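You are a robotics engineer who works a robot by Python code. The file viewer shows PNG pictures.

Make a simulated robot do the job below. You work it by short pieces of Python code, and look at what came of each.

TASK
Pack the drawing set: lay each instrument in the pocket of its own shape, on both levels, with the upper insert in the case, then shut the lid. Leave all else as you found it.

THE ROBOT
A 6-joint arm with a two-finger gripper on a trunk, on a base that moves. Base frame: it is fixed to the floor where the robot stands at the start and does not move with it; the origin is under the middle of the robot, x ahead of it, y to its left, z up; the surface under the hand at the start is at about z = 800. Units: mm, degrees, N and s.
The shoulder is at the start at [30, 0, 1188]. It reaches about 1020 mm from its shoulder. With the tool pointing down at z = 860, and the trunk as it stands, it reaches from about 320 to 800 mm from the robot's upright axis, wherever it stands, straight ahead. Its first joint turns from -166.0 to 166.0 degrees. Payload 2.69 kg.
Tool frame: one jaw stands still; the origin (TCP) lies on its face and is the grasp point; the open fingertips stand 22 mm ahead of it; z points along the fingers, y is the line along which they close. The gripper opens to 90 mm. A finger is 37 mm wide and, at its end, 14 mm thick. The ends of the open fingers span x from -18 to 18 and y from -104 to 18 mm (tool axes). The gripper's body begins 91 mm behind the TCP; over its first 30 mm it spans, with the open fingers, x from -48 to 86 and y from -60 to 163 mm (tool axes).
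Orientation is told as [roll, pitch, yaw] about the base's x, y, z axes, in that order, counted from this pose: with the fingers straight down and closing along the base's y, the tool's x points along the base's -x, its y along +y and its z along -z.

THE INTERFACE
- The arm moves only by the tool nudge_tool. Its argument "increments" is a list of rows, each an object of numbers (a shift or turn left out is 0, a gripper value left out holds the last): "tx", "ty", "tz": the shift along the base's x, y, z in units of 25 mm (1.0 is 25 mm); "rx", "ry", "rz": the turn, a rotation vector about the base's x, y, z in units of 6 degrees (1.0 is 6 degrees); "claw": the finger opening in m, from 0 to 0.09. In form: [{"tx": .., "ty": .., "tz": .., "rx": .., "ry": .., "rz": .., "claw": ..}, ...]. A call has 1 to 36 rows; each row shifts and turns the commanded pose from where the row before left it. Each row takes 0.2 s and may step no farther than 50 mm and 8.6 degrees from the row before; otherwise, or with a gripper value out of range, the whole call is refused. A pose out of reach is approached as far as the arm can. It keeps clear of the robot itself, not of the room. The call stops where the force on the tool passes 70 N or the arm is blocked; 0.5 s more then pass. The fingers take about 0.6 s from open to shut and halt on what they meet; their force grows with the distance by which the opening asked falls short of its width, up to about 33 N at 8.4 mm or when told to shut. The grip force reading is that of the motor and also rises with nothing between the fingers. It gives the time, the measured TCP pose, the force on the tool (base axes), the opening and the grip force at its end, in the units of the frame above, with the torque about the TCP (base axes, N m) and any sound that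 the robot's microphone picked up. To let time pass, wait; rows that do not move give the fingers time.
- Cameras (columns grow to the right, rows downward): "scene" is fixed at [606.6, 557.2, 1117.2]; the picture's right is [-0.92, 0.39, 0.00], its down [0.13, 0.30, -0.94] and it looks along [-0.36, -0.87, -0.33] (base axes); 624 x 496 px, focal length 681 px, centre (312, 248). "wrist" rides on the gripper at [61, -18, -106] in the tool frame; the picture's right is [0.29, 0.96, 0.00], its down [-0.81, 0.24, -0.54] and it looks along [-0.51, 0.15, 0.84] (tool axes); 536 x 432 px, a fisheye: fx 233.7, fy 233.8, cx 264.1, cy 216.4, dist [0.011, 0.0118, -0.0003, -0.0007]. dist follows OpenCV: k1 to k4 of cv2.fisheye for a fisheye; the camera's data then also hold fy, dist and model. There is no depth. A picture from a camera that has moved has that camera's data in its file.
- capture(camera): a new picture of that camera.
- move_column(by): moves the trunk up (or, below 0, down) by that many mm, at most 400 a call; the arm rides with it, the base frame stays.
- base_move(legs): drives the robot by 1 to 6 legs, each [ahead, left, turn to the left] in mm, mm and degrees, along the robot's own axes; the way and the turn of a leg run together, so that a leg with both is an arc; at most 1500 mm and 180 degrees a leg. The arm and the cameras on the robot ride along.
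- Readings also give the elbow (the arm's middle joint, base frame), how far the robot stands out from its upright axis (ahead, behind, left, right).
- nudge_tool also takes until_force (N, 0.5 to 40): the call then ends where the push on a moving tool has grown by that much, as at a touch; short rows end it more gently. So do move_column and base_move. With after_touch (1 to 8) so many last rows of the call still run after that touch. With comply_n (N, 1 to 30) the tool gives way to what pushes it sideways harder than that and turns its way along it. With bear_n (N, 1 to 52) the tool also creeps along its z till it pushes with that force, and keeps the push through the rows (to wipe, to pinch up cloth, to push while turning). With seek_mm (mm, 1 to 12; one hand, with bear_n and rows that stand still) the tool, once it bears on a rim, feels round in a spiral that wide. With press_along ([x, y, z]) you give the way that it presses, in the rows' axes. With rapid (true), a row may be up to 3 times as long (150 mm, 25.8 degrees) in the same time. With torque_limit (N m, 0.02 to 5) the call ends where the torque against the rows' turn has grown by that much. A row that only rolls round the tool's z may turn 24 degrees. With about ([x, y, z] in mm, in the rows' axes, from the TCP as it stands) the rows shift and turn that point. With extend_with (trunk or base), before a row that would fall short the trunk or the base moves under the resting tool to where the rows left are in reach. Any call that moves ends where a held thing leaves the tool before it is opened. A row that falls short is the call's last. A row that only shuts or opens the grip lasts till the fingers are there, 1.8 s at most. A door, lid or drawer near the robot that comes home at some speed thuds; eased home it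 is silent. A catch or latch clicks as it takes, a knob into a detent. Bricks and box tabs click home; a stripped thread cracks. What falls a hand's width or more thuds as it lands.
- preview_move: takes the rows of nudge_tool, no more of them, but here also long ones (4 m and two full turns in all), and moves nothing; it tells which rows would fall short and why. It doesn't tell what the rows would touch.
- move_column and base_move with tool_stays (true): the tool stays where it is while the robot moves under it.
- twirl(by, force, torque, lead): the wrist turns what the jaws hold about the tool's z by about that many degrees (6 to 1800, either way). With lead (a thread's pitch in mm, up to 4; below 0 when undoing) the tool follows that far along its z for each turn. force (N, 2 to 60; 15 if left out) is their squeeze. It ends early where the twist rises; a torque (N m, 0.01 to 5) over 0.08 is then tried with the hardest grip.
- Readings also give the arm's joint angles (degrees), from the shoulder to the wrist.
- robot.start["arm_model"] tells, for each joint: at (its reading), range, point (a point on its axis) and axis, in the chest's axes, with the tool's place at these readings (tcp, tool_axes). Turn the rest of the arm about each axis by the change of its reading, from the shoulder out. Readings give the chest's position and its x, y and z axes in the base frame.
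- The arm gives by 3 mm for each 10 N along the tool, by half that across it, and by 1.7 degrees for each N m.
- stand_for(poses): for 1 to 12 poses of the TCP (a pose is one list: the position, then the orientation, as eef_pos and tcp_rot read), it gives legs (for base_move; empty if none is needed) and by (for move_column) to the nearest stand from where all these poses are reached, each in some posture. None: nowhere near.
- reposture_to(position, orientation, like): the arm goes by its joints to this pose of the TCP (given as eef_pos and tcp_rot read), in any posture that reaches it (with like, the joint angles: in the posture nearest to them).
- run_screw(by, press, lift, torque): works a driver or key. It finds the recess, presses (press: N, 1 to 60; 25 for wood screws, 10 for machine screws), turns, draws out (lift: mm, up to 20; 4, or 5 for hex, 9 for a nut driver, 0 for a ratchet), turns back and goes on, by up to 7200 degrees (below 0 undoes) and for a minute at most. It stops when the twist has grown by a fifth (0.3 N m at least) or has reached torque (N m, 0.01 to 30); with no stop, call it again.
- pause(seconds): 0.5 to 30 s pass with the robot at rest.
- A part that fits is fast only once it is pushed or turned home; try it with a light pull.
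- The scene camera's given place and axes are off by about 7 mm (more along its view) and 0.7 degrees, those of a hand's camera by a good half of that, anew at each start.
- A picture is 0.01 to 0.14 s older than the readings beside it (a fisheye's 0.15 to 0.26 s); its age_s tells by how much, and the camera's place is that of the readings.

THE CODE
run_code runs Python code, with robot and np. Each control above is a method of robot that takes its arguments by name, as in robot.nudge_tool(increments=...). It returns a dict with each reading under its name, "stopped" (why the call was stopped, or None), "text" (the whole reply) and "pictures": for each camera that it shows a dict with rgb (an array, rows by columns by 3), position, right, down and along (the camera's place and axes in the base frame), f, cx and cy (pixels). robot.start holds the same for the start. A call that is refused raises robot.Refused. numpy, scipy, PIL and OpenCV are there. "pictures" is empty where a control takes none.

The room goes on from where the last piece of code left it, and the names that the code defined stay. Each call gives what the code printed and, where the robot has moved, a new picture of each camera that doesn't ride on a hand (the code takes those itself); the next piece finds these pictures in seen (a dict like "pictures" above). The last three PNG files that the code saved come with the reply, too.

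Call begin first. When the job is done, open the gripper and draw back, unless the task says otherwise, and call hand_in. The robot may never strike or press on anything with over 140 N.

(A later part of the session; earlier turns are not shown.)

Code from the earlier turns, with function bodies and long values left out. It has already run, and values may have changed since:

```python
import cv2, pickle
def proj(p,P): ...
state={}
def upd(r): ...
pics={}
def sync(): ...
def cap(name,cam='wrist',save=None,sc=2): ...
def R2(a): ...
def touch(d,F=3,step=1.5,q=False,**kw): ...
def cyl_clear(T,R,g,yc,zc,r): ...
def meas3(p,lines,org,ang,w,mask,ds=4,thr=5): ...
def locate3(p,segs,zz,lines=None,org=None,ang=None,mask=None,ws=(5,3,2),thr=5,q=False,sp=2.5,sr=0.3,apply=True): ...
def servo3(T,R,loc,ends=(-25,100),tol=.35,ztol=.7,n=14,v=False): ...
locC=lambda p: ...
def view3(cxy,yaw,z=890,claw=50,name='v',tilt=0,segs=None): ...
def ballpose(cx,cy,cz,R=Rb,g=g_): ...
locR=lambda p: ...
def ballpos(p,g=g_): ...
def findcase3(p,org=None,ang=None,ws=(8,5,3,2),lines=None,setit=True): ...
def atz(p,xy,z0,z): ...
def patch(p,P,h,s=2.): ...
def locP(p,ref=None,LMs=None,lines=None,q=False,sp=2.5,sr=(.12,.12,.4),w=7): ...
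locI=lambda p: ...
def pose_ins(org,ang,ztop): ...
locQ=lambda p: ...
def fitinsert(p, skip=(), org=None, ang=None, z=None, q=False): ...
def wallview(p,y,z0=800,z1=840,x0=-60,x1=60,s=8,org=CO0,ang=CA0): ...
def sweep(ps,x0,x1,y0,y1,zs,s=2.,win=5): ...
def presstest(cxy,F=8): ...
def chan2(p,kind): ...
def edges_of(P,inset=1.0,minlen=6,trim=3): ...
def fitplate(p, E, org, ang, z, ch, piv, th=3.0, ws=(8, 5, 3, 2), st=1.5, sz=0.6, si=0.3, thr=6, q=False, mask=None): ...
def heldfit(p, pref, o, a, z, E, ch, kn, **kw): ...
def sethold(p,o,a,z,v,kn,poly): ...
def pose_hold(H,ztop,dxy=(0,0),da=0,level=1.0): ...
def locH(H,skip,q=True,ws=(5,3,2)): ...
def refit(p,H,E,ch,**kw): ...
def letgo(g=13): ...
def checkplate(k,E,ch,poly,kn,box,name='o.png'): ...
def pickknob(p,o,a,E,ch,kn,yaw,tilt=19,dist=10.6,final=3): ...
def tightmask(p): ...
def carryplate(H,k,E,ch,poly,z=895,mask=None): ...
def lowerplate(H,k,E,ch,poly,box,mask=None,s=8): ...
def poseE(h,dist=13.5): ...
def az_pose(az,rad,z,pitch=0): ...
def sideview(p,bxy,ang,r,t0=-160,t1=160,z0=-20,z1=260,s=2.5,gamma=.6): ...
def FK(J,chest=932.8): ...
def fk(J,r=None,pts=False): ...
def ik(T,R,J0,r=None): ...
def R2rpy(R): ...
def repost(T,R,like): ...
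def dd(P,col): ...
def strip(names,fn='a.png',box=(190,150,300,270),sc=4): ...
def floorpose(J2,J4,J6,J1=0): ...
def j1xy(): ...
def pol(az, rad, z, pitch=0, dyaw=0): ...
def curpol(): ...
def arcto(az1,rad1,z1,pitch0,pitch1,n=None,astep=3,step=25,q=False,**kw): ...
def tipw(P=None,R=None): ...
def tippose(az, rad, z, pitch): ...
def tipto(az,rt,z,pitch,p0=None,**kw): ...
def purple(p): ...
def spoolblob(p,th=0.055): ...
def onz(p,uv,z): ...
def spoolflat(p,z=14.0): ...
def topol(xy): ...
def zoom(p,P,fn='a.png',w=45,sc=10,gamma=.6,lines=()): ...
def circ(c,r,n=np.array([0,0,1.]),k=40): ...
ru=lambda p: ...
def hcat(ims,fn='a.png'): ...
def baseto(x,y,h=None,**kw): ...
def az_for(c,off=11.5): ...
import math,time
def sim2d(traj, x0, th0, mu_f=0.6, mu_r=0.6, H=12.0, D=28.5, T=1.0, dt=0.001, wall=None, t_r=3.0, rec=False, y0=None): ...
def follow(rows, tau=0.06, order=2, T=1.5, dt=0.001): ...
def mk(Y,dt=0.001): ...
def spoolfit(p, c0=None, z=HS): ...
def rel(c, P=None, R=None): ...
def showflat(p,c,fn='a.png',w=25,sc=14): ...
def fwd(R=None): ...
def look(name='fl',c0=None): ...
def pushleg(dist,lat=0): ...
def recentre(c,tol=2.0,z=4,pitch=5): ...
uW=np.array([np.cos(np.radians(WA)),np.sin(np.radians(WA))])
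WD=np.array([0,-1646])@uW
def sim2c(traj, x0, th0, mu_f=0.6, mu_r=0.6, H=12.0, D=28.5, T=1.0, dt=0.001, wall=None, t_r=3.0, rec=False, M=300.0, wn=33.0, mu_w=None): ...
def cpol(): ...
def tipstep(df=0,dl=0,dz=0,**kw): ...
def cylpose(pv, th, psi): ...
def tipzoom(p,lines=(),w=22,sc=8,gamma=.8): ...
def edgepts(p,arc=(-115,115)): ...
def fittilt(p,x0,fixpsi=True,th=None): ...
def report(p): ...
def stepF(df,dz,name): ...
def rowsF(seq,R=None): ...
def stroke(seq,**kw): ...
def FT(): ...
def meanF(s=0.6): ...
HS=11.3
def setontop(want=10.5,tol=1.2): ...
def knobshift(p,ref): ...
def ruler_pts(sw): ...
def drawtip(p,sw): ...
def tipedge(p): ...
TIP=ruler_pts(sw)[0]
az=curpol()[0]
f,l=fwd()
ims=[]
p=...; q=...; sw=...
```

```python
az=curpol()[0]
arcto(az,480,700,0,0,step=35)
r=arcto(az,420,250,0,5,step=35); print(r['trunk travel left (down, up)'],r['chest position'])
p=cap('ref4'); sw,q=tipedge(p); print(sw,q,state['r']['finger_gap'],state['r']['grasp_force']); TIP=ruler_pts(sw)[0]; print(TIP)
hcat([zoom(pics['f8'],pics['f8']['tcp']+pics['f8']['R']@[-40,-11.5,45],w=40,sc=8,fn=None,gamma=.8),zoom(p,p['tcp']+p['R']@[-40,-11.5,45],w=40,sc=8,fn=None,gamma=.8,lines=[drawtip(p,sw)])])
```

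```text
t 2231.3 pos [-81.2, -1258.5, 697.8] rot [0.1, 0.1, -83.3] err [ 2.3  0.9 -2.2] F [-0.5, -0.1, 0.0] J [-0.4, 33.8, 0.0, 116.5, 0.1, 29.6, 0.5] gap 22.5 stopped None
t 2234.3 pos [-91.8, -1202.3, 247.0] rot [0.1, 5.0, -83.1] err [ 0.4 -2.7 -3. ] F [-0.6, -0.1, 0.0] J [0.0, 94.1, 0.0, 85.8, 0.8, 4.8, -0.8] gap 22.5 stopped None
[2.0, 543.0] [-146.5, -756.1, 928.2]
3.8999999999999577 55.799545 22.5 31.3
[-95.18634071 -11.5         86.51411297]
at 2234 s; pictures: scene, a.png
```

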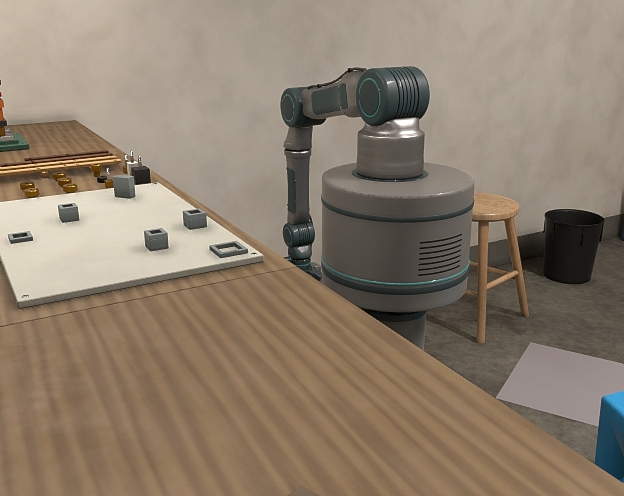

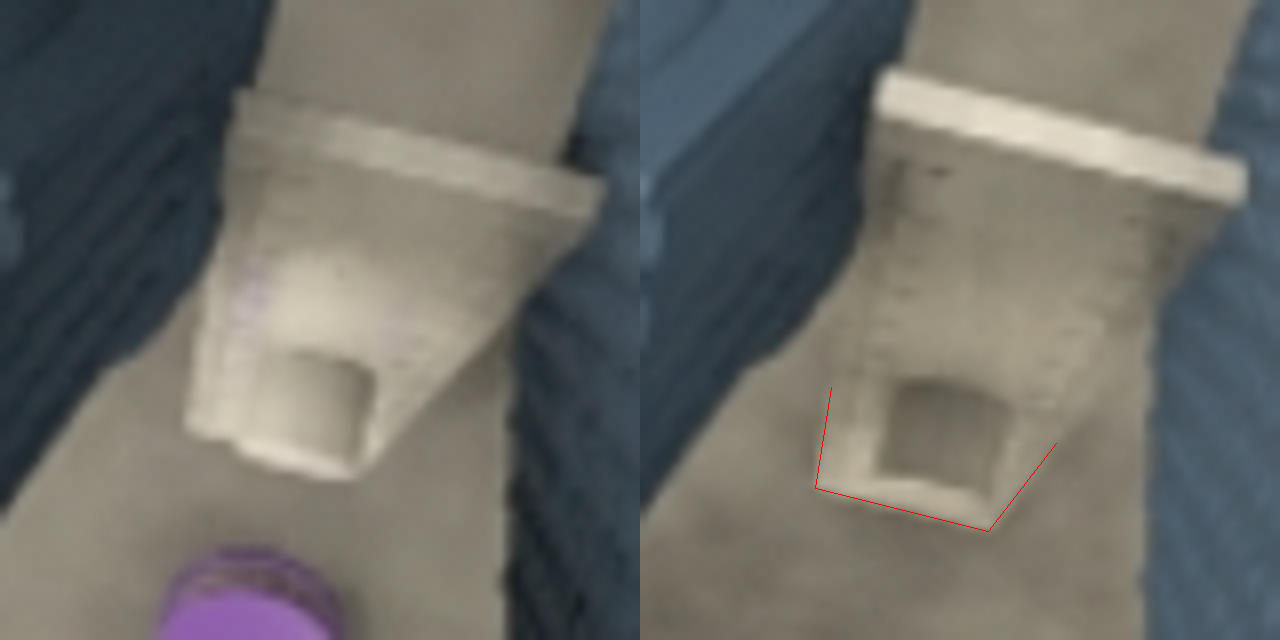

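```python
try:
    r=upd(robot.move_column(by=-2)); sync(); print(r['trunk travel left (down, up)'],r['chest position'],r['stopped'])
except robot.Refused as e: print(e)
az=curpol()[0]
for pitch in (2,4,6,8):
    out=[]
    for rt in (380,400,420,440,460,480):
        T,R=tippose(az,rt,0,pitch); J,e=ik(T,R,[0,115,0,60,0,10,0]); out.append('%d:%.1f/%.0f'%(rt,J[1],J[5]))
    print(pitch,out)
tipto(az,400,30,7,step=25)
tipto(az,400,7,7,step=8)
r=touch([0,0,-10],F=0.8,step=0.5); print(np.round(cpol(),1),tipw(),r['joint angles'])
tipstep(0,0,15)
p=cap('fl'); c,r_,e=spoolfit(p,z=HS); print(rel(c),topol(c),tipedge(p)); hcat([tipzoom(p,w=35)])
```

```text
[0.0, 540.0] [-146.5, -756.1, 928.2] None
2 ['380:118.2/-11', '400:117.9/-8', '420:117.8/-5', '440:117.9/-2', '460:118.1/2', '480:118.6/5']
4 ['380:117.6/-7', '400:117.4/-4', '420:117.4/-1', '440:117.5/2', '460:117.9/5', '480:118.5/9']
6 ['380:117.1/-4', '400:117.0/-1', '420:117.0/2', '440:117.3/6', '460:117.7/9', '480:118.5/12']
8 ['380:116.7/-0', '400:116.7/3', '420:116.8/6', '440:117.2/9', '460:117.8/13', '480:118.6/16']
t 2237.3 pos [-103.1, -1094.7, 125.0] rot [0.2, 7.0, -83.1] err [ 1.1  2.  -2.5] F [-0.2, -0.9, -0.5] J [-0.1, 112.2, 0.0, 76.4, -3.8, -1.8, 3.9] gap 22.5 stopped None
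t 2238.3 pos [-103.3, -1096.1, 104.3] rot [0.1, 7.0, -83.1] err [ 0.9  0.2 -0.2] F [0.6, 0.2, 0.8] J [-0.1, 115.6, 0.0, 71.0, -4.2, 0.3, 4.3] gap 22.5 stopped None
touch [-104.7, -1097.1, 95.9] [0.0, 6.8, -83.1] F [-1.6, 0.0, 2.6] gap 22.5 stopped stopped in row 11: the force on the tool
[-83.2 400.1  -1.6] [ -105.99240093 -1182.14435099    -1.27597061] [0.0, 116.7, 0.0, 69.4, 0.5, 0.5, -0.6]
[44.38829285  1.31000594] (np.float64(-84.5490767349034), np.float64(443.85893427547416)) (np.float64(3.8999999999999577), np.float32(66.48088))
at 2243 s; pictures: scene, a.png
```

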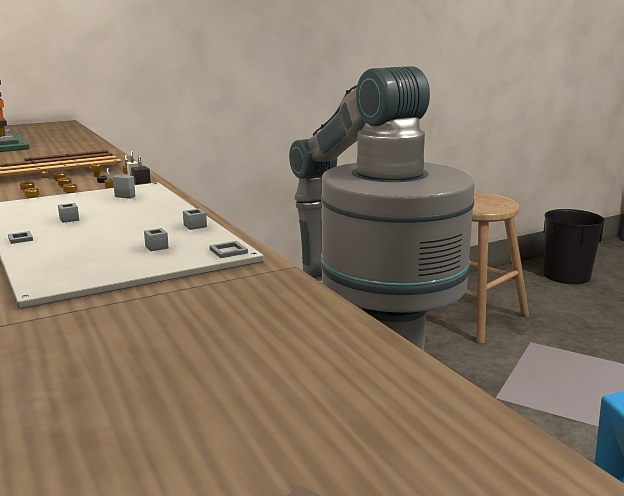

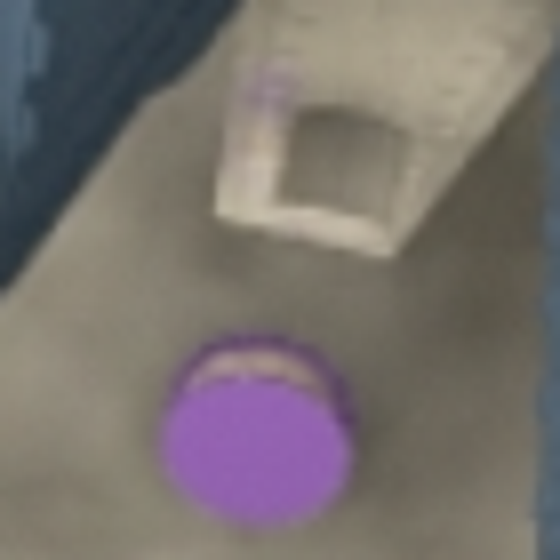

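```python
def edgepts(p,arc=(-115,115)):
    f=purple(p).astype(np.float32); m=spoolblob(p); m2=m&(f>0.7*np.percentile(f[m],80)); v,u=np.nonzero(m2); c=np.array([u.mean(),v.mean()])
    le=ruler_pts(SW)[1]; L=proj(p,np.array([le+[0,-12,0],le+[0,12,0]])@p['R'].T+p['tcp'])
    E=[]; rs=np.arange(0,24,.2)
    for a in np.radians(np.arange(arc[0],arc[1]+1,6)+103):
        uv=(c+rs[:,None]*[np.cos(a),np.sin(a)]).astype(np.float32); g=cv2.remap(f,uv[None,:,0],uv[None,:,1],cv2.INTER_LINEAR)[0]
        hi=np.percentile(f[m2],60); lo=g[-10:].mean(); k=np.nonzero(g<(hi+lo)/2)[0]
        if len(k) and k[0]>0:
            q=uv[k[0]]
            if q[1]>L[0,1]+2.5+(q[0]-L[0,0])*(L[1,1]-L[0,1])/(L[1,0]-L[0,0]): E.append(q)
    return np.array(E)
SW=3.9
def tilt_of(p):
    t=tipw(p['tcp'],p['R']); x,e,E=fittilt(p,np.r_[t[:2]+2*uW,15]); x0,e0,_=fittilt(p,np.r_[t[:2],0],th=0)
    b,tc,n=cylpose(x[:2],x[2],x[3]); a0=rel(x0[:2],p['tcp'],p['R']); a0[0]-=0.85*(t[2]-HS)
    return x[2],e,e0,a0,tipzoom(p,[(circ(tc,14.25,n),(0,255,0))],sc=6)
a=setontop(12.3,tol=0.8)
ims=[tilt_of(pics['pf0'])[-1]]; print(tilt_of(pics['pf0'])[:4])
dz=-0.3; ok=False
for k in range(4):
    r=stroke([(-1.8,dz)]); F=FT(); N=max(F[2],-F[3]/0.09); p=cap('u%d'%k); th,e,e0,a0,I=tilt_of(p); ims.append(I)
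    print(k,r['t'],F.round(2),'tilt %.0f e %.2f e0 %.2f'%(th,e,e0),a0.round(1),np.round(cpol(),1))
    if th>13 and e0>0.2 and e0>1.6*e and N>0.4: ok=True; break
    dz=-0.5 if N<0.9 else (0.2 if N>2.5 else -0.1)
if ok:
    r=stroke([(-3,-1.6),(-1,-6),(0,-1.8)]); p=cap('s1'); print('plunge',FT().round(2),np.round(cpol(),1)); ims.append(tipzoom(p,w=44,sc=3))
hcat(ims)
```

```text
seen [43.5  1. ] 14.24
on top [14.9  0.1] z [-83.  430.1   9. ] False
on top [14.3  1.1] z [-83.  432.   10.7] True
on top [17.2  0.4] z [-82.8 433.2   7.3] True
(np.float64(8.188306113381335), np.float64(0.1006810678636607), np.float64(0.18751164191683686), array([3.26864989, 0.18065145]))
0 2255.2 [-0.21 -0.08  0.4  -0.02] tilt 8 e 0.14 e0 0.20 [ 3.5 -1.2] [-82.8 434.9   9. ]
1 2255.7 [ 0.39  0.76 -1.1   0.01] tilt 8 e 0.12 e0 0.20 [ 4.2 -1.5] [-82.8 433.2   8.5]
2 2256.3 [ 0.47 -0.26 -1.2  -0.  ] tilt 10 e 0.14 e0 0.21 [ 7.9 -0.8] [-82.8 431.4   8. ]
3 2256.8 [ 0.57 -0.27 -0.1   0.02] tilt 7 e 0.13 e0 0.20 [ 9.8 -0.3] [-82.8 429.6   7.5]
at 2257 s; pictures: scene, a.png
```

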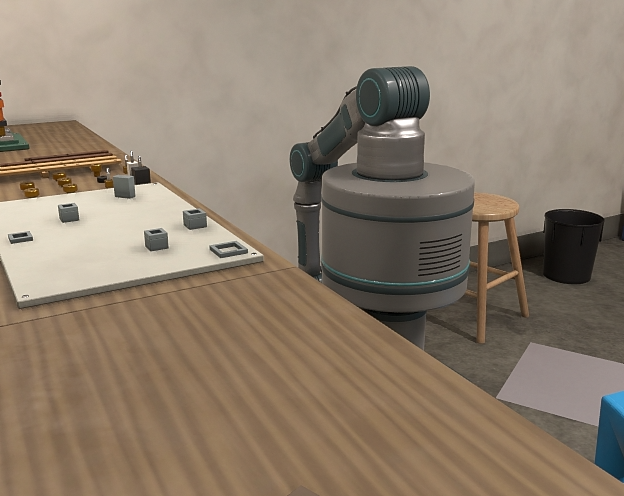

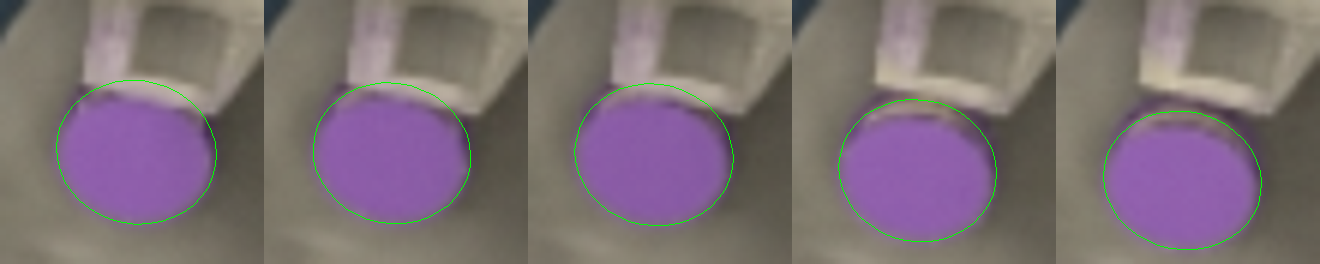

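```python
def land(want=11.9,lo=11.3,hi=12.8,tries=6):
    aim=want-0.8
    for it in range(tries):
        az,rt,z=cpol()
        if z<14: tipstep(0,0,14.5-z)
        p=cap('fl'); c,r_,e=spoolfit(p,z=HS+0.5*(tipw()[2]-cpol()[2])); a=rel(c); a[0]+=r_-14.25; h=a.copy()
        if abs(a[0]-aim)>0.7 or abs(a[1])>1.5: tipstep(a[0]-aim,a[1],0)
        if abs(a[0]-aim)>5: continue
        r=touch([0,0,-5.2],F=0.7,step=0.5,q=True)
        p=cap('pf0'); c,r_,e=spoolfit(p,c,z=tipw()[2]); a=rel(c); a[0]+=r_-14.25; F=FT()
        print(it,'hover',h.round(1),'on top',a.round(1),'z',np.round(cpol(),1),bool(r['stopped']),F.round(2))
        if lo<=a[0]<=hi and abs(a[1])<2.5 and (r['stopped'] or F[3]<-0.04): return True
    return False
def flip(nmax=4):
    ims=[tilt_of(pics['pf0'])[-1]]; dz=-0.3; ok=False
    for k in range(nmax):
        r=stroke([(-1.8,dz)]); F=FT(); N=max(F[2],-F[3]/0.09); p=cap('u%d'%k); th,e,e0,a0,I=tilt_of(p); ims.append(I)
        print(k,r['t'],F.round(2),'tilt %.0f e %.2f e0 %.2f'%(th,e,e0),a0.round(1),np.round(cpol(),1))
        if th>13 and e0>0.22 and e0>1.6*e and N>0.4: ok=True; break
        if a0[0]>3 and N<0.8: break
        dz=-0.5 if N<0.9 else (0.2 if N>2.5 else -0.1)
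    if ok:
        z=cpol()[2]; r=stroke([(-3,-1.6),(-1,-5.5),(0,-(z-7.1-0.5))]); p=cap('s1'); print('plunge',FT().round(2),np.round(cpol(),1)); ims.append(tipzoom(p,w=44,sc=3))
    hcat(ims); return ok
if land(): flip()
```

```text
1 hover [13.1 -0.3] on top [ 9.2 -0.6] z [-82.9 441.4  11.3] True [-1.96  0.44  3.   -0.17]
2 hover [10.1 -0.5] on top [11.  -0.2] z [-82.9 440.5   9.9] True [-2.2   0.16  3.6  -0.14]
3 hover [13.   0.4] on top [10. -1.] z [-82.9 442.4  10.3] True [-0.16 -0.48  2.7  -0.14]
4 hover [10.9  0.1] on top [10.7 -0.8] z [-82.9 442.4  10. ] True [-1.5   0.08  3.   -0.17]
5 hover [10.9 -0.6] on top [10.9 -0.3] z [-82.9 442.5  10.5] True [-1.16  0.44  4.2  -0.16]
at 2273 s; pictures: scene
```

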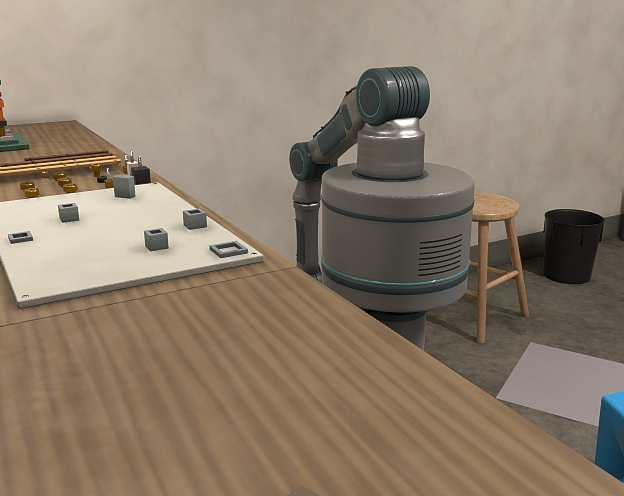

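```python
def land(aim=12.2,lo=11.4,hi=12.9,tries=6):
    for it in range(tries):
        az,rt,z=cpol()
        if z<14: tipstep(0,0,14.0-z)
        p=cap('fl'); c,r_,e=spoolfit(p,z=HS+0.5*(tipw()[2]-cpol()[2])); a=rel(c); a[0]+=r_-14.25; h=a.copy()
        if abs(a[0]-aim)>0.7 or abs(a[1])>1.5: tipstep((a[0]-aim)*(1 if abs(a[0]-aim)>3 else 0.7),a[1],0)
        if abs(a[0]-aim)>5: continue
        r=touch([0,0,-4.6],F=0.7,step=0.35,q=True)
        p=cap('pf0'); c,r_,e=spoolfit(p,c,z=tipw()[2]); a=rel(c); a[0]+=r_-14.25; F=FT()
        print(it,'hover',h.round(1),'on top',a.round(1),'z',np.round(cpol(),1),bool(r['stopped']),F.round(2))
        if lo<=a[0]<=hi and abs(a[1])<2.5 and (r['stopped'] or F[3]<-0.04): return True
    return False
def flip(nmax=4):
    ims=[tilt_of(pics['pf0'])[-1]]; F=FT(); dz=-0.3 if F[2]<1.5 else 0; ok=False
    for k in range(nmax):
        r=stroke([(-2.0,dz)]); F=FT(); N=max(F[2],-F[3]/0.09); p=cap('u%d'%k); th,e,e0,a0,I=tilt_of(p); ims.append(I)
        print(k,r['t'],F.round(2),'tilt %.0f e %.2f e0 %.2f'%(th,e,e0),a0.round(1),np.round(cpol(),1))
        if th>13 and e0>0.22 and e0>1.6*e and N>0.4: ok=True; break
        if a0[0]>3 and N<0.8: break
        dz=-0.5 if N<0.9 else (0.2 if N>2.5 else -0.1)
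    if ok:
        z=cpol()[2]; r=stroke([(-3,-1.6),(-1,-5.5),(0,-(z-7.1-0.5))]); p=cap('s1'); print('plunge',FT().round(2),np.round(cpol(),1)); ims.append(tipzoom(p,w=44,sc=3))
    hcat(ims); return ok
if land(): flip()
```

```text
0 hover [11.9 -0.2] on top [11.7 -1. ] z [-82.9 442.5  10.3] True [-1.24  0.55  4.8  -0.2 ]
0 2275.5 [ 0.23  0.27  5.   -0.4 ] tilt 4 e 0.09 e0 0.11 [-2.4 -1. ] [-82.9 440.5  10.3]
1 2276.0 [ 1.28 -1.06  4.2  -0.38] tilt 5 e 0.08 e0 0.11 [-1.6 -1.1] [-82.9 438.4  10.5]
2 2276.6 [-1.38  1.07  4.6  -0.26] tilt 47 e 0.09 e0 0.47 [ 3.6 -0.8] [-82.9 436.5  10.7]
plunge [-2.75 -0.28  3.2  -0.15] [-82.9 432.5   0.5]
at 2277 s; pictures: scene, a.png
```

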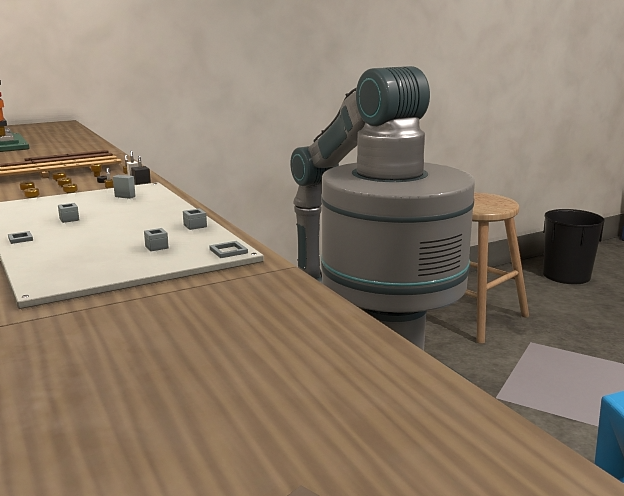

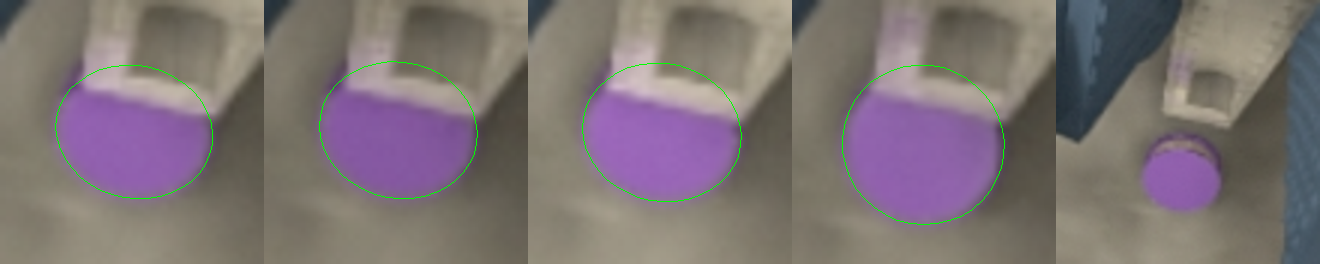

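```python
def updtip():
    global SW,TIP
    p=cap('fl'); sw,q=tipedge(p)
    if q>35: SW=sw; TIP=ruler_pts(sw)[0]
    print('swivel',round(sw,1),round(q),'gap',state['r']['finger_gap'])
tipstep(0,0,4); updtip()
p=pics['fl']; c,r_,e=spoolfit(p,z=HS); print(rel(c),topol(c))
def flip2(tail,nmax=5):
    ims=[]; F=FT(); dz=0.5 if F[2]>3.5 else (0.2 if F[2]>2.3 else (-0.3 if F[2]<1.3 else 0)); ok=False
    for k in range(nmax):
        r=stroke([(-2.0,dz)]); F=FT(); N=F[2]; p=cap('u%d'%k); th,e,e0,a0,I=tilt_of(p); ims.append(I)
        print(k,r['t'],F.round(2),'tilt %.0f e %.2f e0 %.2f'%(th,e,e0),a0.round(1),np.round(cpol(),1))
        if th>22 and e0>0.25 and e0>1.6*e and N>0.4: ok=True; break
        if a0[0]>3 and N<0.8: break
        dz=-0.5 if N<1.0 else (0.4 if N>3.5 else (0.15 if N>2.5 else -0.1))
    if ok:
        ims=ims[-1:]
        for j,(df,dz) in enumerate(tail):
            r=stroke([(df,dz+(0.5 if FT()[2]>3.5 else 0))]); p=cap('v%d'%j); print('tail',j,r['t'],FT().round(2),np.round(cpol(),1)); ims.append(tipzoom(p,w=33,sc=4))
    hcat(ims); return ok
if land(): flip2([(-2,0),(-2,-0.8),(-1.5,-1.5),(-1,-2)])
```

```text
swivel 4.8 60 gap 22.5
[22.25610468  0.4205269 ] (np.float64(-84.28629795033726), np.float64(455.9945256751719))
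1 hover [14.5  0.6] on top [15.3 -0.2] z [-82.7 445.7   9.5] True [ 0.56 -0.37 -0.3  -0.02]
2 hover [16.4 -0.6] on top [10.5 -0.1] z [-82.8 450.   10. ] True [-1.44 -0.23  3.2  -0.14]
3 hover [11.9  0. ] on top [10.   0.4] z [-82.8 449.9  10.1] True [ 0.86  1.31  1.7  -0.23]
4 hover [12.1  1.3] on top [10.2  1. ] z [-82.8 450.1  10.5] True [-1.75 -0.3   4.5  -0.2 ]
5 hover [11.5  0.5] on top [11.7  1.2] z [-82.8 450.1   9.8] True [-0.77  0.29  4.   -0.22]
0 2293.4 [ 0.47 -0.26  2.7  -0.21] tilt 7 e 0.08 e0 0.13 [-1.7  1.1] [-82.8 448.   10.3]
1 2294.0 [ 0.34 -0.54  3.6  -0.27] tilt 16 e 0.12 e0 0.33 [1.1 1.2] [-82.8 446.   10.5]
2 2294.8 [-0.28  1.04  0.5  -0.01] tilt 33 e 0.16 e0 0.57 [5.3 1.5] [-82.8 443.8  10.9]
tail 0 2295.3 [-0.14  0.52  0.4  -0.01] [-82.8 441.8  10.9]
tail 1 2295.8 [-0.25  0.43  0.2  -0.  ] [-82.8 439.8  10.1]
tail 2 2296.3 [-0.27  0.23 -0.6   0.03] [-82.8 438.3   8.6]
tail 3 2296.8 [-0.78 -0.61 -0.4   0.01] [-82.8 437.3   6.6]
at 2297 s; pictures: scene, a.png
```

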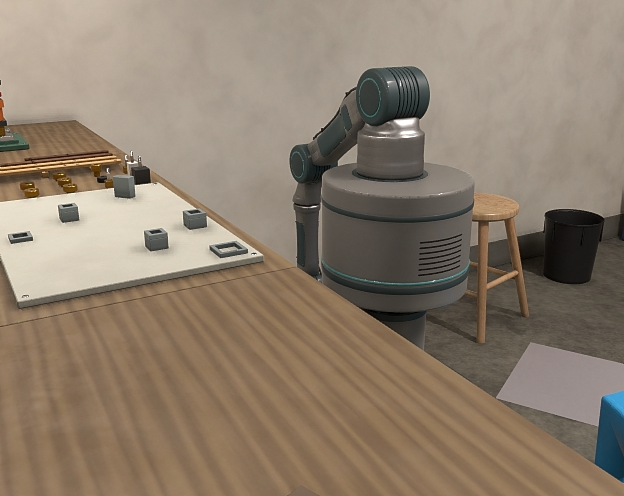

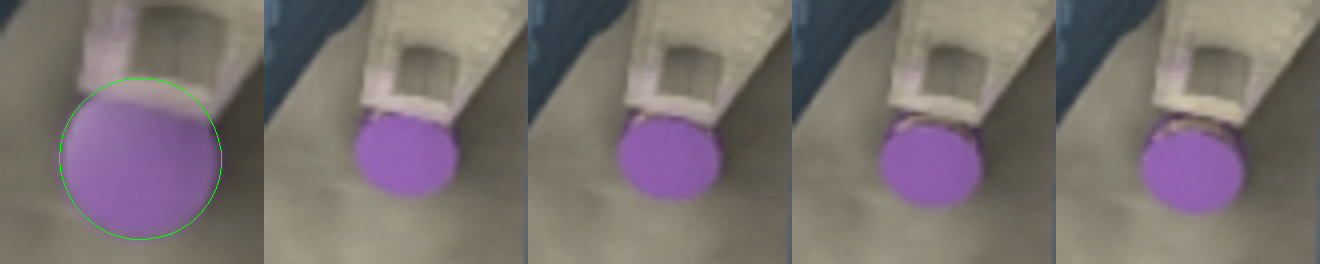

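```python
def trial(seq,aim=12.3,lo=11.0,hi=12.4):
    az,rt,z=cpol(); tipstep(0,0,max(0,6-z)); updtip()
    if not land(aim,lo,hi): print('no landing'); return
    r=stroke(seq); F=FT(); p=cap('s1'); print('end',F.round(2),np.round(cpol(),1),r['t']); I1=tipzoom(p,w=33,sc=6)
    if F[2]>2: tipstep(0,0,1.5)
    p=cap('s2'); hcat([tipzoom(pics['pf0'],w=33,sc=6),I1,tipzoom(p,w=33,sc=6)])
trial([(-5,0),(-4,-2.8),(-2.5,-4.5),(0,-1.0)])
```

```text
swivel 5.0 67 gap 22.7
1 hover [12.2 -0.7] on top [9.8 0.2] z [-82.3 447.9  10.3] True [-1.12  0.74  2.8  -0.14]
2 hover [10.9  0.3] on top [11.7  0. ] z [-82.2 446.9  10.6] True [ 0.06 -0.31  1.4  -0.25]
end [-0.92  0.71  1.2  -0.04] [-82.2 435.4   2.3] 2305.9
at 2306 s; pictures: scene, a.png
```

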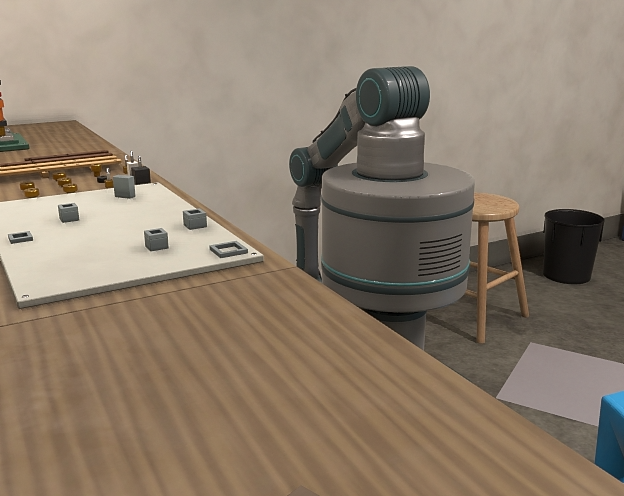

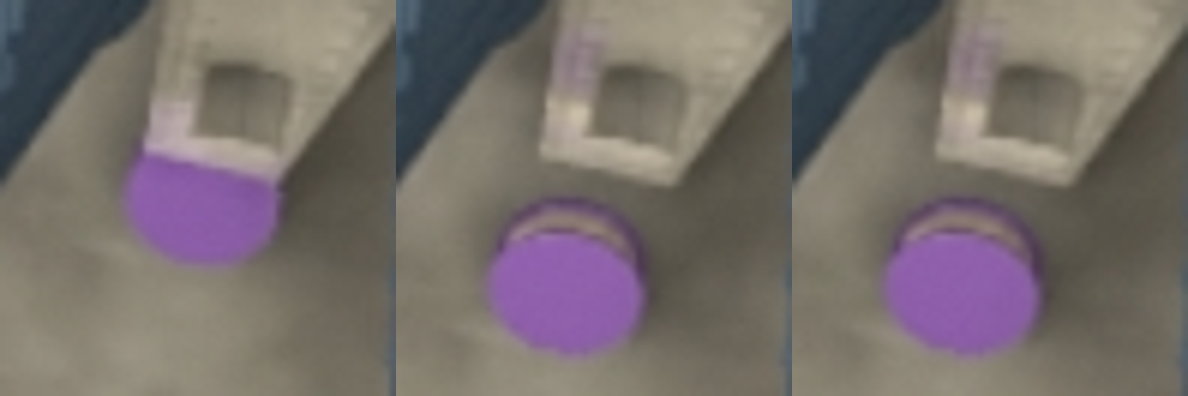

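```python
trial([(-5,-0.2),(-6,-3.0),(-4.5,-4.0),(-1,-1.2)],aim=12.0,lo=10.6,hi=12.0)
p=pics['s2']; c,r_,e=spoolfit(p,z=HS); print(rel(c),r_,e)
```

```text
swivel 5.4 58 gap 22.9
1 hover [10.9 -0.6] on top [ 9.8 -0.2] z [-82.5 450.    9.9] True [-0.89  1.01  4.1  -0.19]
2 hover [11.6  0.9] on top [10.8  0.2] z [-82.5 449.9  10. ] True [ 0.57 -0.27  0.   -0.05]
end [-1.09  0.13 -0.6   0.04] [-82.5 433.4   1.6] 2314.2
[26.28760755 -0.98487367] 14.303346216101813 0.08333770560411047
at 2314 s; pictures: scene, a.png
```

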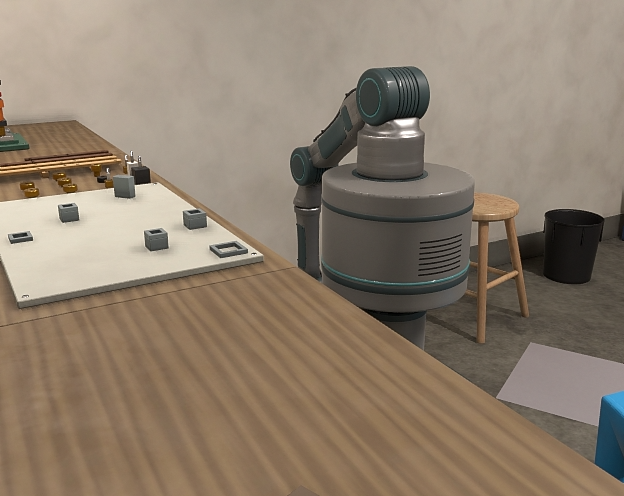

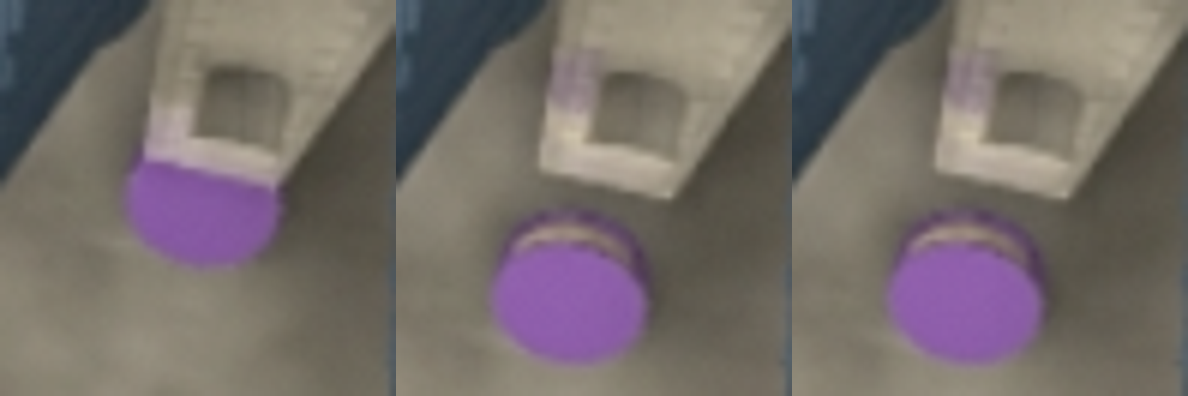

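```python
def sim3(traj,x0,th0,mu_f=0.4,mu_r=0.4,H=11.3,D=28.5,T=1.0,dt=0.001,wall=None,t_r=3.0,m=0.008,tau=0.03,mu_w=None,rec=False,e0=(0,0)):
    I=(D/2)**2/4+H*H/12; g=9810.; mu_w=mu_f if mu_w is None else mu_w
    C=[(-D/2,-H/2),(D/2,-H/2),(D/2,H/2),(-D/2,H/2)]
    t1=(0.97,0.243); t2=(-0.243,0.97); k1,k2=500/m,3300/m; M0=3.; M1,M2=M0+k1*tau*dt,M0+k2*tau*dt
    Wxx=t1[0]**2/M1+t2[0]**2/M2; Wzz=t1[1]**2/M1+t2[1]**2/M2; Wxz=t1[0]*t1[1]/M1+t2[0]*t2[1]/M2
    th=th0; c,s=math.cos(th),math.sin(th)
    x=x0; y=-min(a*s+b*c for a,b in C); vx=vy=w=0.; out=[]; ex_,ez_=e0; evx=evz=0.; Fmax=0; warm={}; thm=0
    for k in range(int(T/dt)):
        t=k*dt; px,pz,sl=traj(t); qx,qz,s2=traj(t+dt); rvx,rvz,rw=(qx-px)/dt,(qz-pz)/dt,-(s2-sl)/dt
        px+=ex_; pz+=ez_
        e1,e2=ex_*t1[0]+ez_*t1[1],ex_*t2[0]+ez_*t2[1]; v1,v2=evx*t1[0]+evz*t1[1],evx*t2[0]+evz*t2[1]
        v1=(M0*v1-k1*e1*dt)/M1; v2=(M0*v2-k2*e2*dt)/M2; evx,evz=v1*t1[0]+v2*t2[0],v1*t1[1]+v2*t2[1]
        Fmax=max(Fmax,math.hypot(0.5*e1,3.3*e2))
        if pz+(rvz+evz)*dt<0: evz=-pz/dt-rvz
        dx,dz=math.cos(sl),-math.sin(sl); nx,nz=math.sin(sl),math.cos(sl)
        c,s=math.cos(th),math.sin(th); K=[]
        P=[(x+a*c-b*s,y+a*s+b*c) for a,b in C]
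        for i,(ax,az) in enumerate(P):
            if az<0.7: K.append([ax,az,0.,1.,az,0.,0.,mu_f,0,(0,i)])
            if wall is not None and wall-ax<0.7: K.append([ax,az,-1.,0.,wall-ax,0.,0.,mu_w,0,(1,i)])
            l=(ax-px)*dx+(az-pz)*dz; h=(ax-px)*nx+(az-pz)*nz
            if -120<l<0.7 and 0<=h<t_r+0.7:
                ux,uz=rvx-rw*(az-pz),rvz+rw*(ax-px)
                if l<=0 and h-t_r>l: K.append([ax,az,nx,nz,h-t_r,ux,uz,mu_r,1,(2,i)])
                elif h<=t_r: K.append([ax,az,dx,dz,l,ux,uz,mu_r,1,(3,i)])
        for hh in (t_r,0):
            ex,ez=px+hh*nx,pz+hh*nz; a=(ex-x)*c+(ez-y)*s; b=-(ex-x)*s+(ez-y)*c
            da,db=abs(a)-D/2,abs(b)-H/2
            if da<0.7 and db<0.7 and min(da,db)<0:
                ux,uz=rvx-rw*(ez-pz),rvz+rw*(ex-px)
                if da>db: sg=-math.copysign(1,a); K.append([ex,ez,sg*c,sg*s,da,ux,uz,mu_r,1,(4,hh)])
                else: sg=-math.copysign(1,b); K.append([ex,ez,-sg*s,sg*c,db,ux,uz,mu_r,1,(5,hh)])
        vy-=g*dt; L=[list(warm.get(kk[9],(0.,0.))) for kk in K]
        for kk,ll in zip(K,L):
            ax,az,mx,mz=kk[:4]; fx,fz=ll[0]*mx-ll[1]*mz,ll[0]*mz+ll[1]*mx
            vx+=fx; vy+=fz; w+=((ax-x)*fz-(az-y)*fx)/I
            if kk[8]: evx-=Wxx*fx+Wxz*fz; evz-=Wxz*fx+Wzz*fz
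        for it in range(30):
            ch=0
            for kk,ll in zip(K,L):
                ax,az,mx,mz,gap,ux,uz,mu,isr,_=kk; rx,rz=ax-x,az-y; im=isr*0.2
                jn=rx*mz-rz*mx; vn=(vx-ux-isr*evx)*mx+(vy-uz-isr*evz)*mz+w*jn
                tgt=-gap/dt if gap>0 else -0.1*gap/dt
                dl=max(0,ll[0]+(tgt-vn)/(1+im+jn*jn/I))-ll[0]; ll[0]+=dl; fx,fz=dl*mx,dl*mz; vx+=fx; vy+=fz; w+=dl*jn/I; ch+=abs(dl)
                if isr: evx-=Wxx*fx+Wxz*fz; evz-=Wxz*fx+Wzz*fz
                tx,tz=-mz,mx; jt=rx*tz-rz*tx; vt=(vx-ux-isr*evx)*tx+(vy-uz-isr*evz)*tz+w*jt
                dl=min(max(ll[1]-vt/(1+im+jt*jt/I),-mu*ll[0]),mu*ll[0])-ll[1]; ll[1]+=dl; fx,fz=dl*tx,dl*tz; vx+=fx; vy+=fz; w+=dl*jt/I; ch+=abs(dl)
                if isr: evx-=Wxx*fx+Wxz*fz; evz-=Wxz*fx+Wzz*fz
            if ch<0.05: break
        warm={kk[9]:ll for kk,ll in zip(K,L)}
        x+=vx*dt; y+=vy*dt; th+=w*dt; ex_+=evx*dt; ez_+=evz*dt; thm=max(thm,th)
        if rec: out.append((t,x,y,th,px,pz,sl))
    res=dict(x=x,y=y,th=math.degrees(th),thm=math.degrees(thm),F=Fmax,dx=x-px,l=(x-px)*dx+(y-pz)*dz)
    return (res,np.array(out)) if rec else res
def runseq(seq,a,mf,mr,pre=0.9,s=47):
    pa=[(0,11.4),(0,11.3-pre)]
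    for q in seq: pa.append((pa[-1][0]+q[0],pa[-1][1]+q[1]))
    T=0.2*len(pa)+0.35; Y=follow([(u_,v_,np.radians(s)) for u_,v_ in pa],T=T+0.1)
    return sim3(mk(Y),14.25-a,0,mf,mr,T=T)
SEQ={'tried1':[(-5,0),(-4,-2.8),(-2.5,-4.5),(0,-1.0)],'tried2':[(-5,-0.2),(-6,-3.0),(-4.5,-4.0),(-1,-1.2)],
     'C':[(-7,-0.5),(-1,-9)],'C2':[(-7,-0.5),(2,-9),(6,0)],'C3':[(-8,-1),(0,-9),(8,0)]}
t0=time.time()
for nm,sq in SEQ.items():
    for a in (1.5,2.5,3.5):
        o=[]
        for mf,mr in ((0.35,0.35),(0.45,0.45),(0.6,0.6),(0.6,0.35)):
            r=runseq(sq,a,mf,mr); o.append('%4.0f/%3.0f dx%3.0f F%2.0f'%(r['th'],r['thm'],r['dx'],r['F']))
        print(nm,a,' | '.join(o))
print(time.time()-t0)
```

```text
tried1 1.5    0/ 43 dx 24 F 3 |   90/ 90 dx  8 F 3 |   90/ 90 dx  8 F 3 |   90/ 90 dx  8 F 3
tried1 2.5    0/ 47 dx 25 F 5 |   90/ 90 dx  8 F 5 |   90/ 90 dx  8 F 6 |   80/ 80 dx 10 F 5
tried1 3.5    0/ 53 dx 25 F 9 |   90/ 90 dx  8 F10 |   90/ 90 dx  9 F11 |   80/ 80 dx 10 F 9
tried2 1.5    0/ 44 dx 29 F 3 |    0/ 55 dx 30 F 3 |   90/ 91 dx 10 F 3 |   -0/ 44 dx 29 F 3
tried2 2.5    0/ 45 dx 28 F 5 |    0/ 58 dx 30 F 5 |   90/ 91 dx 10 F 5 |    0/ 62 dx 29 F 5
tried2 3.5    0/ 48 dx 28 F 8 |   90/ 92 dx 10 F 8 |   90/ 91 dx 11 F 8 |   -0/ 62 dx 29 F 8
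C 1.5    0/ 47 dx 24 F 4 |   90/ 91 dx  8 F 4 |   90/ 90 dx  8 F 6 |   90/ 91 dx  8 F 6
C 2.5   90/ 92 dx  8 F 9 |   90/ 90 dx  8 F 9 |   90/ 90 dx  8 F11 |   90/ 90 dx  8 F 9
C 3.5    0/ 11 dx 11 F27 |    0/ 12 dx 11 F27 |    0/ 12 dx 11 F27 |    0/ 11 dx 11 F27
C2 1.5    0/ 47 dx 16 F 4 |   90/ 90 dx  8 F 4 |   90/ 90 dx  8 F 8 |   90/ 90 dx  8 F 7
C2 2.5  137/143 dx  1 F15 |   90/104 dx  8 F16 |   90/ 95 dx  8 F17 |   90/ 96 dx  8 F16
C2 3.5    0/ 11 dx 11 F34 |    0/ 11 dx 11 F34 |    0/ 11 dx 11 F34 |    0/ 11 dx 11 F34
C3 1.5    0/ 47 dx 16 F 4 |   90/ 91 dx  8 F 4 |   90/ 90 dx  8 F 5 |   90/ 90 dx  8 F 5
C3 2.5    0/ 57 dx 18 F 7 |   90/ 90 dx  8 F 7 |   90/ 90 dx  8 F10 |   90/ 90 dx  8 F 8
C3 3.5    0/ 13 dx 11 F35 |    0/ 13 dx 11 F35 |    0/ 13 dx 11 F35 |    0/ 13 dx 11 F35
12.805651664733887
at 2314 s; pictures: none, as the robot has not moved
```

```python
import os; print(os.cpu_count())
def simV(Y,x0,th0,mf,mr,H=11.3,D=28.5,dt=0.001,wall=None,t_r=3.0,m=0.008,tau=0.03,nit=8,swl=None):
    # Y: (steps,n,3) tip aims (x,z,slope); all else per case
    n=Y.shape[1]; f4=np.float32; Y=Y.astype(f4); I=(D/2)**2/4+H*H/12; g=9810.
    CA=np.array([-D/2,D/2,D/2,-D/2],f4)[:,None]; CB=np.array([-H/2,-H/2,H/2,H/2],f4)[:,None]
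    t1=(0.97,0.243); t2=(-0.243,0.97); k1,k2=500/m,3300/m; M0=3.; M1,M2=M0+k1*tau*dt,M0+k2*tau*dt
    Wxx=t1[0]**2/M1+t2[0]**2/M2; Wzz=t1[1]**2/M1+t2[1]**2/M2; Wxz=t1[0]*t1[1]/M1+t2[0]*t2[1]/M2
    Z=lambda: np.zeros(n,f4); th=Z()+th0; x=Z()+x0; y=-(CA*np.sin(th)+CB*np.cos(th)).min(0); mf=Z()+mf; mr=Z()+mr
    vx,vy,w,ex,ez,evx,evz,Fm,thm,sx,sz=[Z() for _ in range(11)]; NS=7+(2 if wall is not None else 0); LN=np.zeros((NS,n),f4); LT=np.zeros((NS,n),f4); ar=np.arange(n); one=Z()+1; zero=Z()
    for k in range(len(Y)-1):
        px=Y[k,:,0]+ex+sx; pz=Y[k,:,1]+ez+sz; sl=Y[k,:,2]; rv=(Y[k+1]-Y[k])/dt; rvx,rvz,rw=rv[:,0],rv[:,1],-rv[:,2]
        dx,dz=np.cos(sl),-np.sin(sl); nx,nz=-dz,dx
        e1,e2=ex*t1[0]+ez*t1[1],ex*t2[0]+ez*t2[1]
        Fx,Fz=0.5*e1*t1[0]+3.3*e2*t2[0],0.5*e1*t1[1]+3.3*e2*t2[1]; Fm=np.maximum(Fm,np.hypot(Fx,Fz))
        if swl:
            fn=Fx*nx+Fz*nz; ds=np.sign(fn)*np.maximum(np.abs(fn)-swl,0)*0.05; sx+=ds*nx; sz+=ds*nz; ex-=ds*nx; ez-=ds*nz
            e1,e2=ex*t1[0]+ez*t1[1],ex*t2[0]+ez*t2[1]
        v1=(M0*(evx*t1[0]+evz*t1[1])-k1*e1*dt)/M1; v2=(M0*(evx*t2[0]+evz*t2[1])-k2*e2*dt)/M2; evx,evz=v1*t1[0]+v2*t2[0],v1*t1[1]+v2*t2[1]
        evz=np.maximum(evz,-pz/dt-rvz)
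        c,s=np.cos(th),np.sin(th); AX=x+CA*c-CB*s; AZ=y+CA*s+CB*c; K=[]
        for i in range(4): K.append((AX[i],AZ[i],zero,one,AZ[i],AZ[i]<1,False,mf))
        l=(AX-px)*dx+(AZ-pz)*dz; h=(AX-px)*nx+(AZ-pz)*nz; top=(l<=0)&(h-t_r>l); okk=(l>-120)&(l<.7)&(h>=0)&(h<t_r+.7)&(top|(h<=t_r))
        gp=np.where(okk,np.where(top,h-t_r,l),99); j=gp.argmin(0); tp=top[j,ar]
        K.append((AX[j,ar],AZ[j,ar],np.where(tp,nx,dx),np.where(tp,nz,dz),gp[j,ar],gp[j,ar]<9,True,mr))
        for hh in (t_r,0):
            qx,qz=px+hh*nx,pz+hh*nz; a=(qx-x)*c+(qz-y)*s; b=-(qx-x)*s+(qz-y)*c; da,db=np.abs(a)-D/2,np.abs(b)-H/2; rim=da>db
            K.append((qx,qz,np.where(rim,-np.sign(a)*c,np.sign(b)*s),np.where(rim,-np.sign(a)*s,-np.sign(b)*c),np.maximum(da,db),(da<.7)&(db<.7)&(np.minimum(da,db)<0),True,mr))
        if wall is not None:
            o_=np.argsort(-AX,0)[:2]; o_=np.sort(o_,0)
            for i in range(2): K.append((AX[o_[i],ar],AZ[o_[i],ar],-one,zero,wall-AX[o_[i],ar],wall-AX[o_[i],ar]<1,False,mf))
        vy=vy-g*dt; Q=[]
        for i,(ax,az,mx,mz,gap,act,isr,mu) in enumerate(K):
            LN[i]*=act; LT[i]*=act
            if not act.any(): continue
            rx,rz=ax-x,az-y; jn=rx*mz-rz*mx; jt=rx*mx+rz*mz; im=1.2 if isr else 1.
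            tgt=np.where(gap>0,-gap/dt,-0.1*gap/dt); t0_=0
            if isr: ux,uz=rvx-rw*(az-pz),rvz+rw*(ax-px); tgt=tgt+ux*mx+uz*mz; t0_=-ux*mz+uz*mx
            Q.append((i,mx,mz,jn,jt,act/(im+jn*jn/I),act/(im+jt*jt/I),tgt,t0_,isr,mu))
            fx,fz=LN[i]*mx-LT[i]*mz,LN[i]*mz+LT[i]*mx; vx=vx+fx; vy=vy+fz; w=w+(LN[i]*jn+LT[i]*jt)/I
            if isr: evx=evx-Wxx*fx-Wxz*fz; evz=evz-Wxz*fx-Wzz*fz
        for it in range(nit):
            for i,mx,mz,jn,jt,kn,kt,tgt,t0_,isr,mu in Q:
                ux,uz=(vx-evx,vy-evz) if isr else (vx,vy)
                dn=np.maximum(-LN[i],(tgt-ux*mx-uz*mz-w*jn)*kn); LN[i]+=dn; w=w+dn*jn/I
                lim=mu*LN[i]; dtt=np.clip(LT[i]+(t0_+ux*mz-uz*mx-w*jt)*kt,-lim,lim)-LT[i]; LT[i]+=dtt; w=w+dtt*jt/I
                fx,fz=dn*mx-dtt*mz,dn*mz+dtt*mx; vx=vx+fx; vy=vy+fz
                if isr: evx=evx-Wxx*fx-Wxz*fz; evz=evz-Wxz*fx-Wzz*fz
        x=x+vx*dt; y=y+vy*dt; th=th+w*dt; ex=ex+evx*dt; ez=ez+evz*dt; thm=np.maximum(thm,th)
    return dict(th=np.degrees(th),thm=np.degrees(thm),dx=x-px,F=Fm,y=y,l=(x-px)*dx+(y-pz)*dz,sw=sx*nx+sz*nz)
def kind(r):
    t=np.abs((r['th']+90)%180-90); lean=(r['th']%180>112)&(r['th']%180<168)&(r['dx']<14)
    return np.where(lean,2,np.where(t>78,1,0))
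rng=np.random.default_rng(0)
def batch(seqs,ss,ncase=24,seed=1):
    rg=np.random.default_rng(seed); a=rg.uniform(1.4,3.1,ncase); mu=rg.uniform(.28,.40,ncase); pre=rg.uniform(.5,1.5,ncase); dm=rg.uniform(0,.04,ncase)
    nr=max(len(q) for q in seqs); T=0.2*(nr+1)+0.5; Ys=[]
    for sq,s in zip(seqs,ss):
        pa=np.r_[[[0,0]],[[0,0]],np.cumsum(sq,0)]; Y=follow(np.c_[pa,np.full(len(pa),np.radians(s))],T=T)
        ramp=np.minimum(np.arange(len(Y))/120,1)
        Yc=np.repeat(Y[:,None,:],ncase,1); Yc[:,:,1]+=11.35-ramp[:,None]*pre[None]; Ys.append(Yc)
    k=len(seqs); r=simV(np.concatenate(Ys,1),np.tile(14.25-a,k),0,np.tile(mu,k),np.tile(mu+dm,k),swl=3.0)
    return {q:v.reshape(k,ncase) for q,v in r.items()},kind(r).reshape(k,ncase),(a,mu,pre)
t0=time.time()
seqs=[];ss=[]
for i in range(70):
    d1=rng.uniform(-9,-4); z1=rng.uniform(-1.5,.3); d2=rng.uniform(-6,5); z2=-rng.uniform(5,10)-0; z2=max(z2,-10.5-z1); d3=rng.uniform(0,10)
    seqs.append([(d1,z1),(d2,z2),(d3,-10.5-z1-z2)]); ss.append(rng.choice([43,50,60]))
r,kd,_=batch(seqs,ss); print(time.time()-t0)
sc=(kd==1).mean(1)+(kd==2).mean(1)
for i in np.argsort(-sc)[:14]: print(ss[i],np.round(seqs[i],1).tolist(),'stand %.2f lean %.2f'%((kd[i]==1).mean(),(kd[i]==2).mean()),'notip %.2f'%(r['thm'][i]<20).mean(),'sw %.1f'%r['sw'][i].mean())
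```

```text
2
13.277174472808838
60 [[-7.2, -0.5], [-2.5, -8.0], [3.4, -2.1]] stand 0.42 lean 0.25 notip 0.08 sw 3.6
60 [[-7.9, -1.3], [-2.8, -7.9], [5.5, -1.3]] stand 0.58 lean 0.00 notip 0.21 sw 3.3
60 [[-5.8, -0.2], [-5.1, -6.8], [5.2, -3.5]] stand 0.58 lean 0.00 notip 0.21 sw 3.3
50 [[-8.8, -1.2], [4.4, -5.8], [8.5, -3.5]] stand 0.58 lean 0.00 notip 0.08 sw 2.6
50 [[-7.6, -0.2], [4.4, -5.6], [8.6, -4.6]] stand 0.54 lean 0.00 notip 0.08 sw 3.1
60 [[-8.5, -0.7], [-1.7, -6.2], [7.5, -3.7]] stand 0.54 lean 0.00 notip 0.00 sw 0.0
50 [[-6.1, -0.2], [-4.5, -6.6], [7.2, -3.7]] stand 0.50 lean 0.00 notip 0.21 sw 3.3
50 [[-8.6, 0.3], [0.3, -5.0], [7.7, -5.7]] stand 0.50 lean 0.00 notip 0.04 sw 0.0
43 [[-8.3, -0.3], [1.9, -5.8], [4.0, -4.4]] stand 0.46 lean 0.00 notip 0.00 sw 0.1
50 [[-7.0, 0.1], [-3.5, -8.1], [0.8, -2.5]] stand 0.42 lean 0.00 notip 0.00 sw 0.2
50 [[-8.0, -1.3], [0.4, -6.5], [6.7, -2.7]] stand 0.42 lean 0.00 notip 0.21 sw 3.5
60 [[-8.0, 0.2], [-2.0, -5.5], [6.3, -5.2]] stand 0.42 lean 0.00 notip 0.00 sw 0.0
60 [[-7.5, -0.1], [0.3, -5.5], [3.9, -4.9]] stand 0.25 lean 0.17 notip 0.00 sw 3.7
43 [[-6.8, 0.2], [0.2, -6.3], [2.4, -4.4]] stand 0.38 lean 0.00 notip 0.08 sw 1.9
at 2314 s; pictures: none, as the robot has not moved
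```

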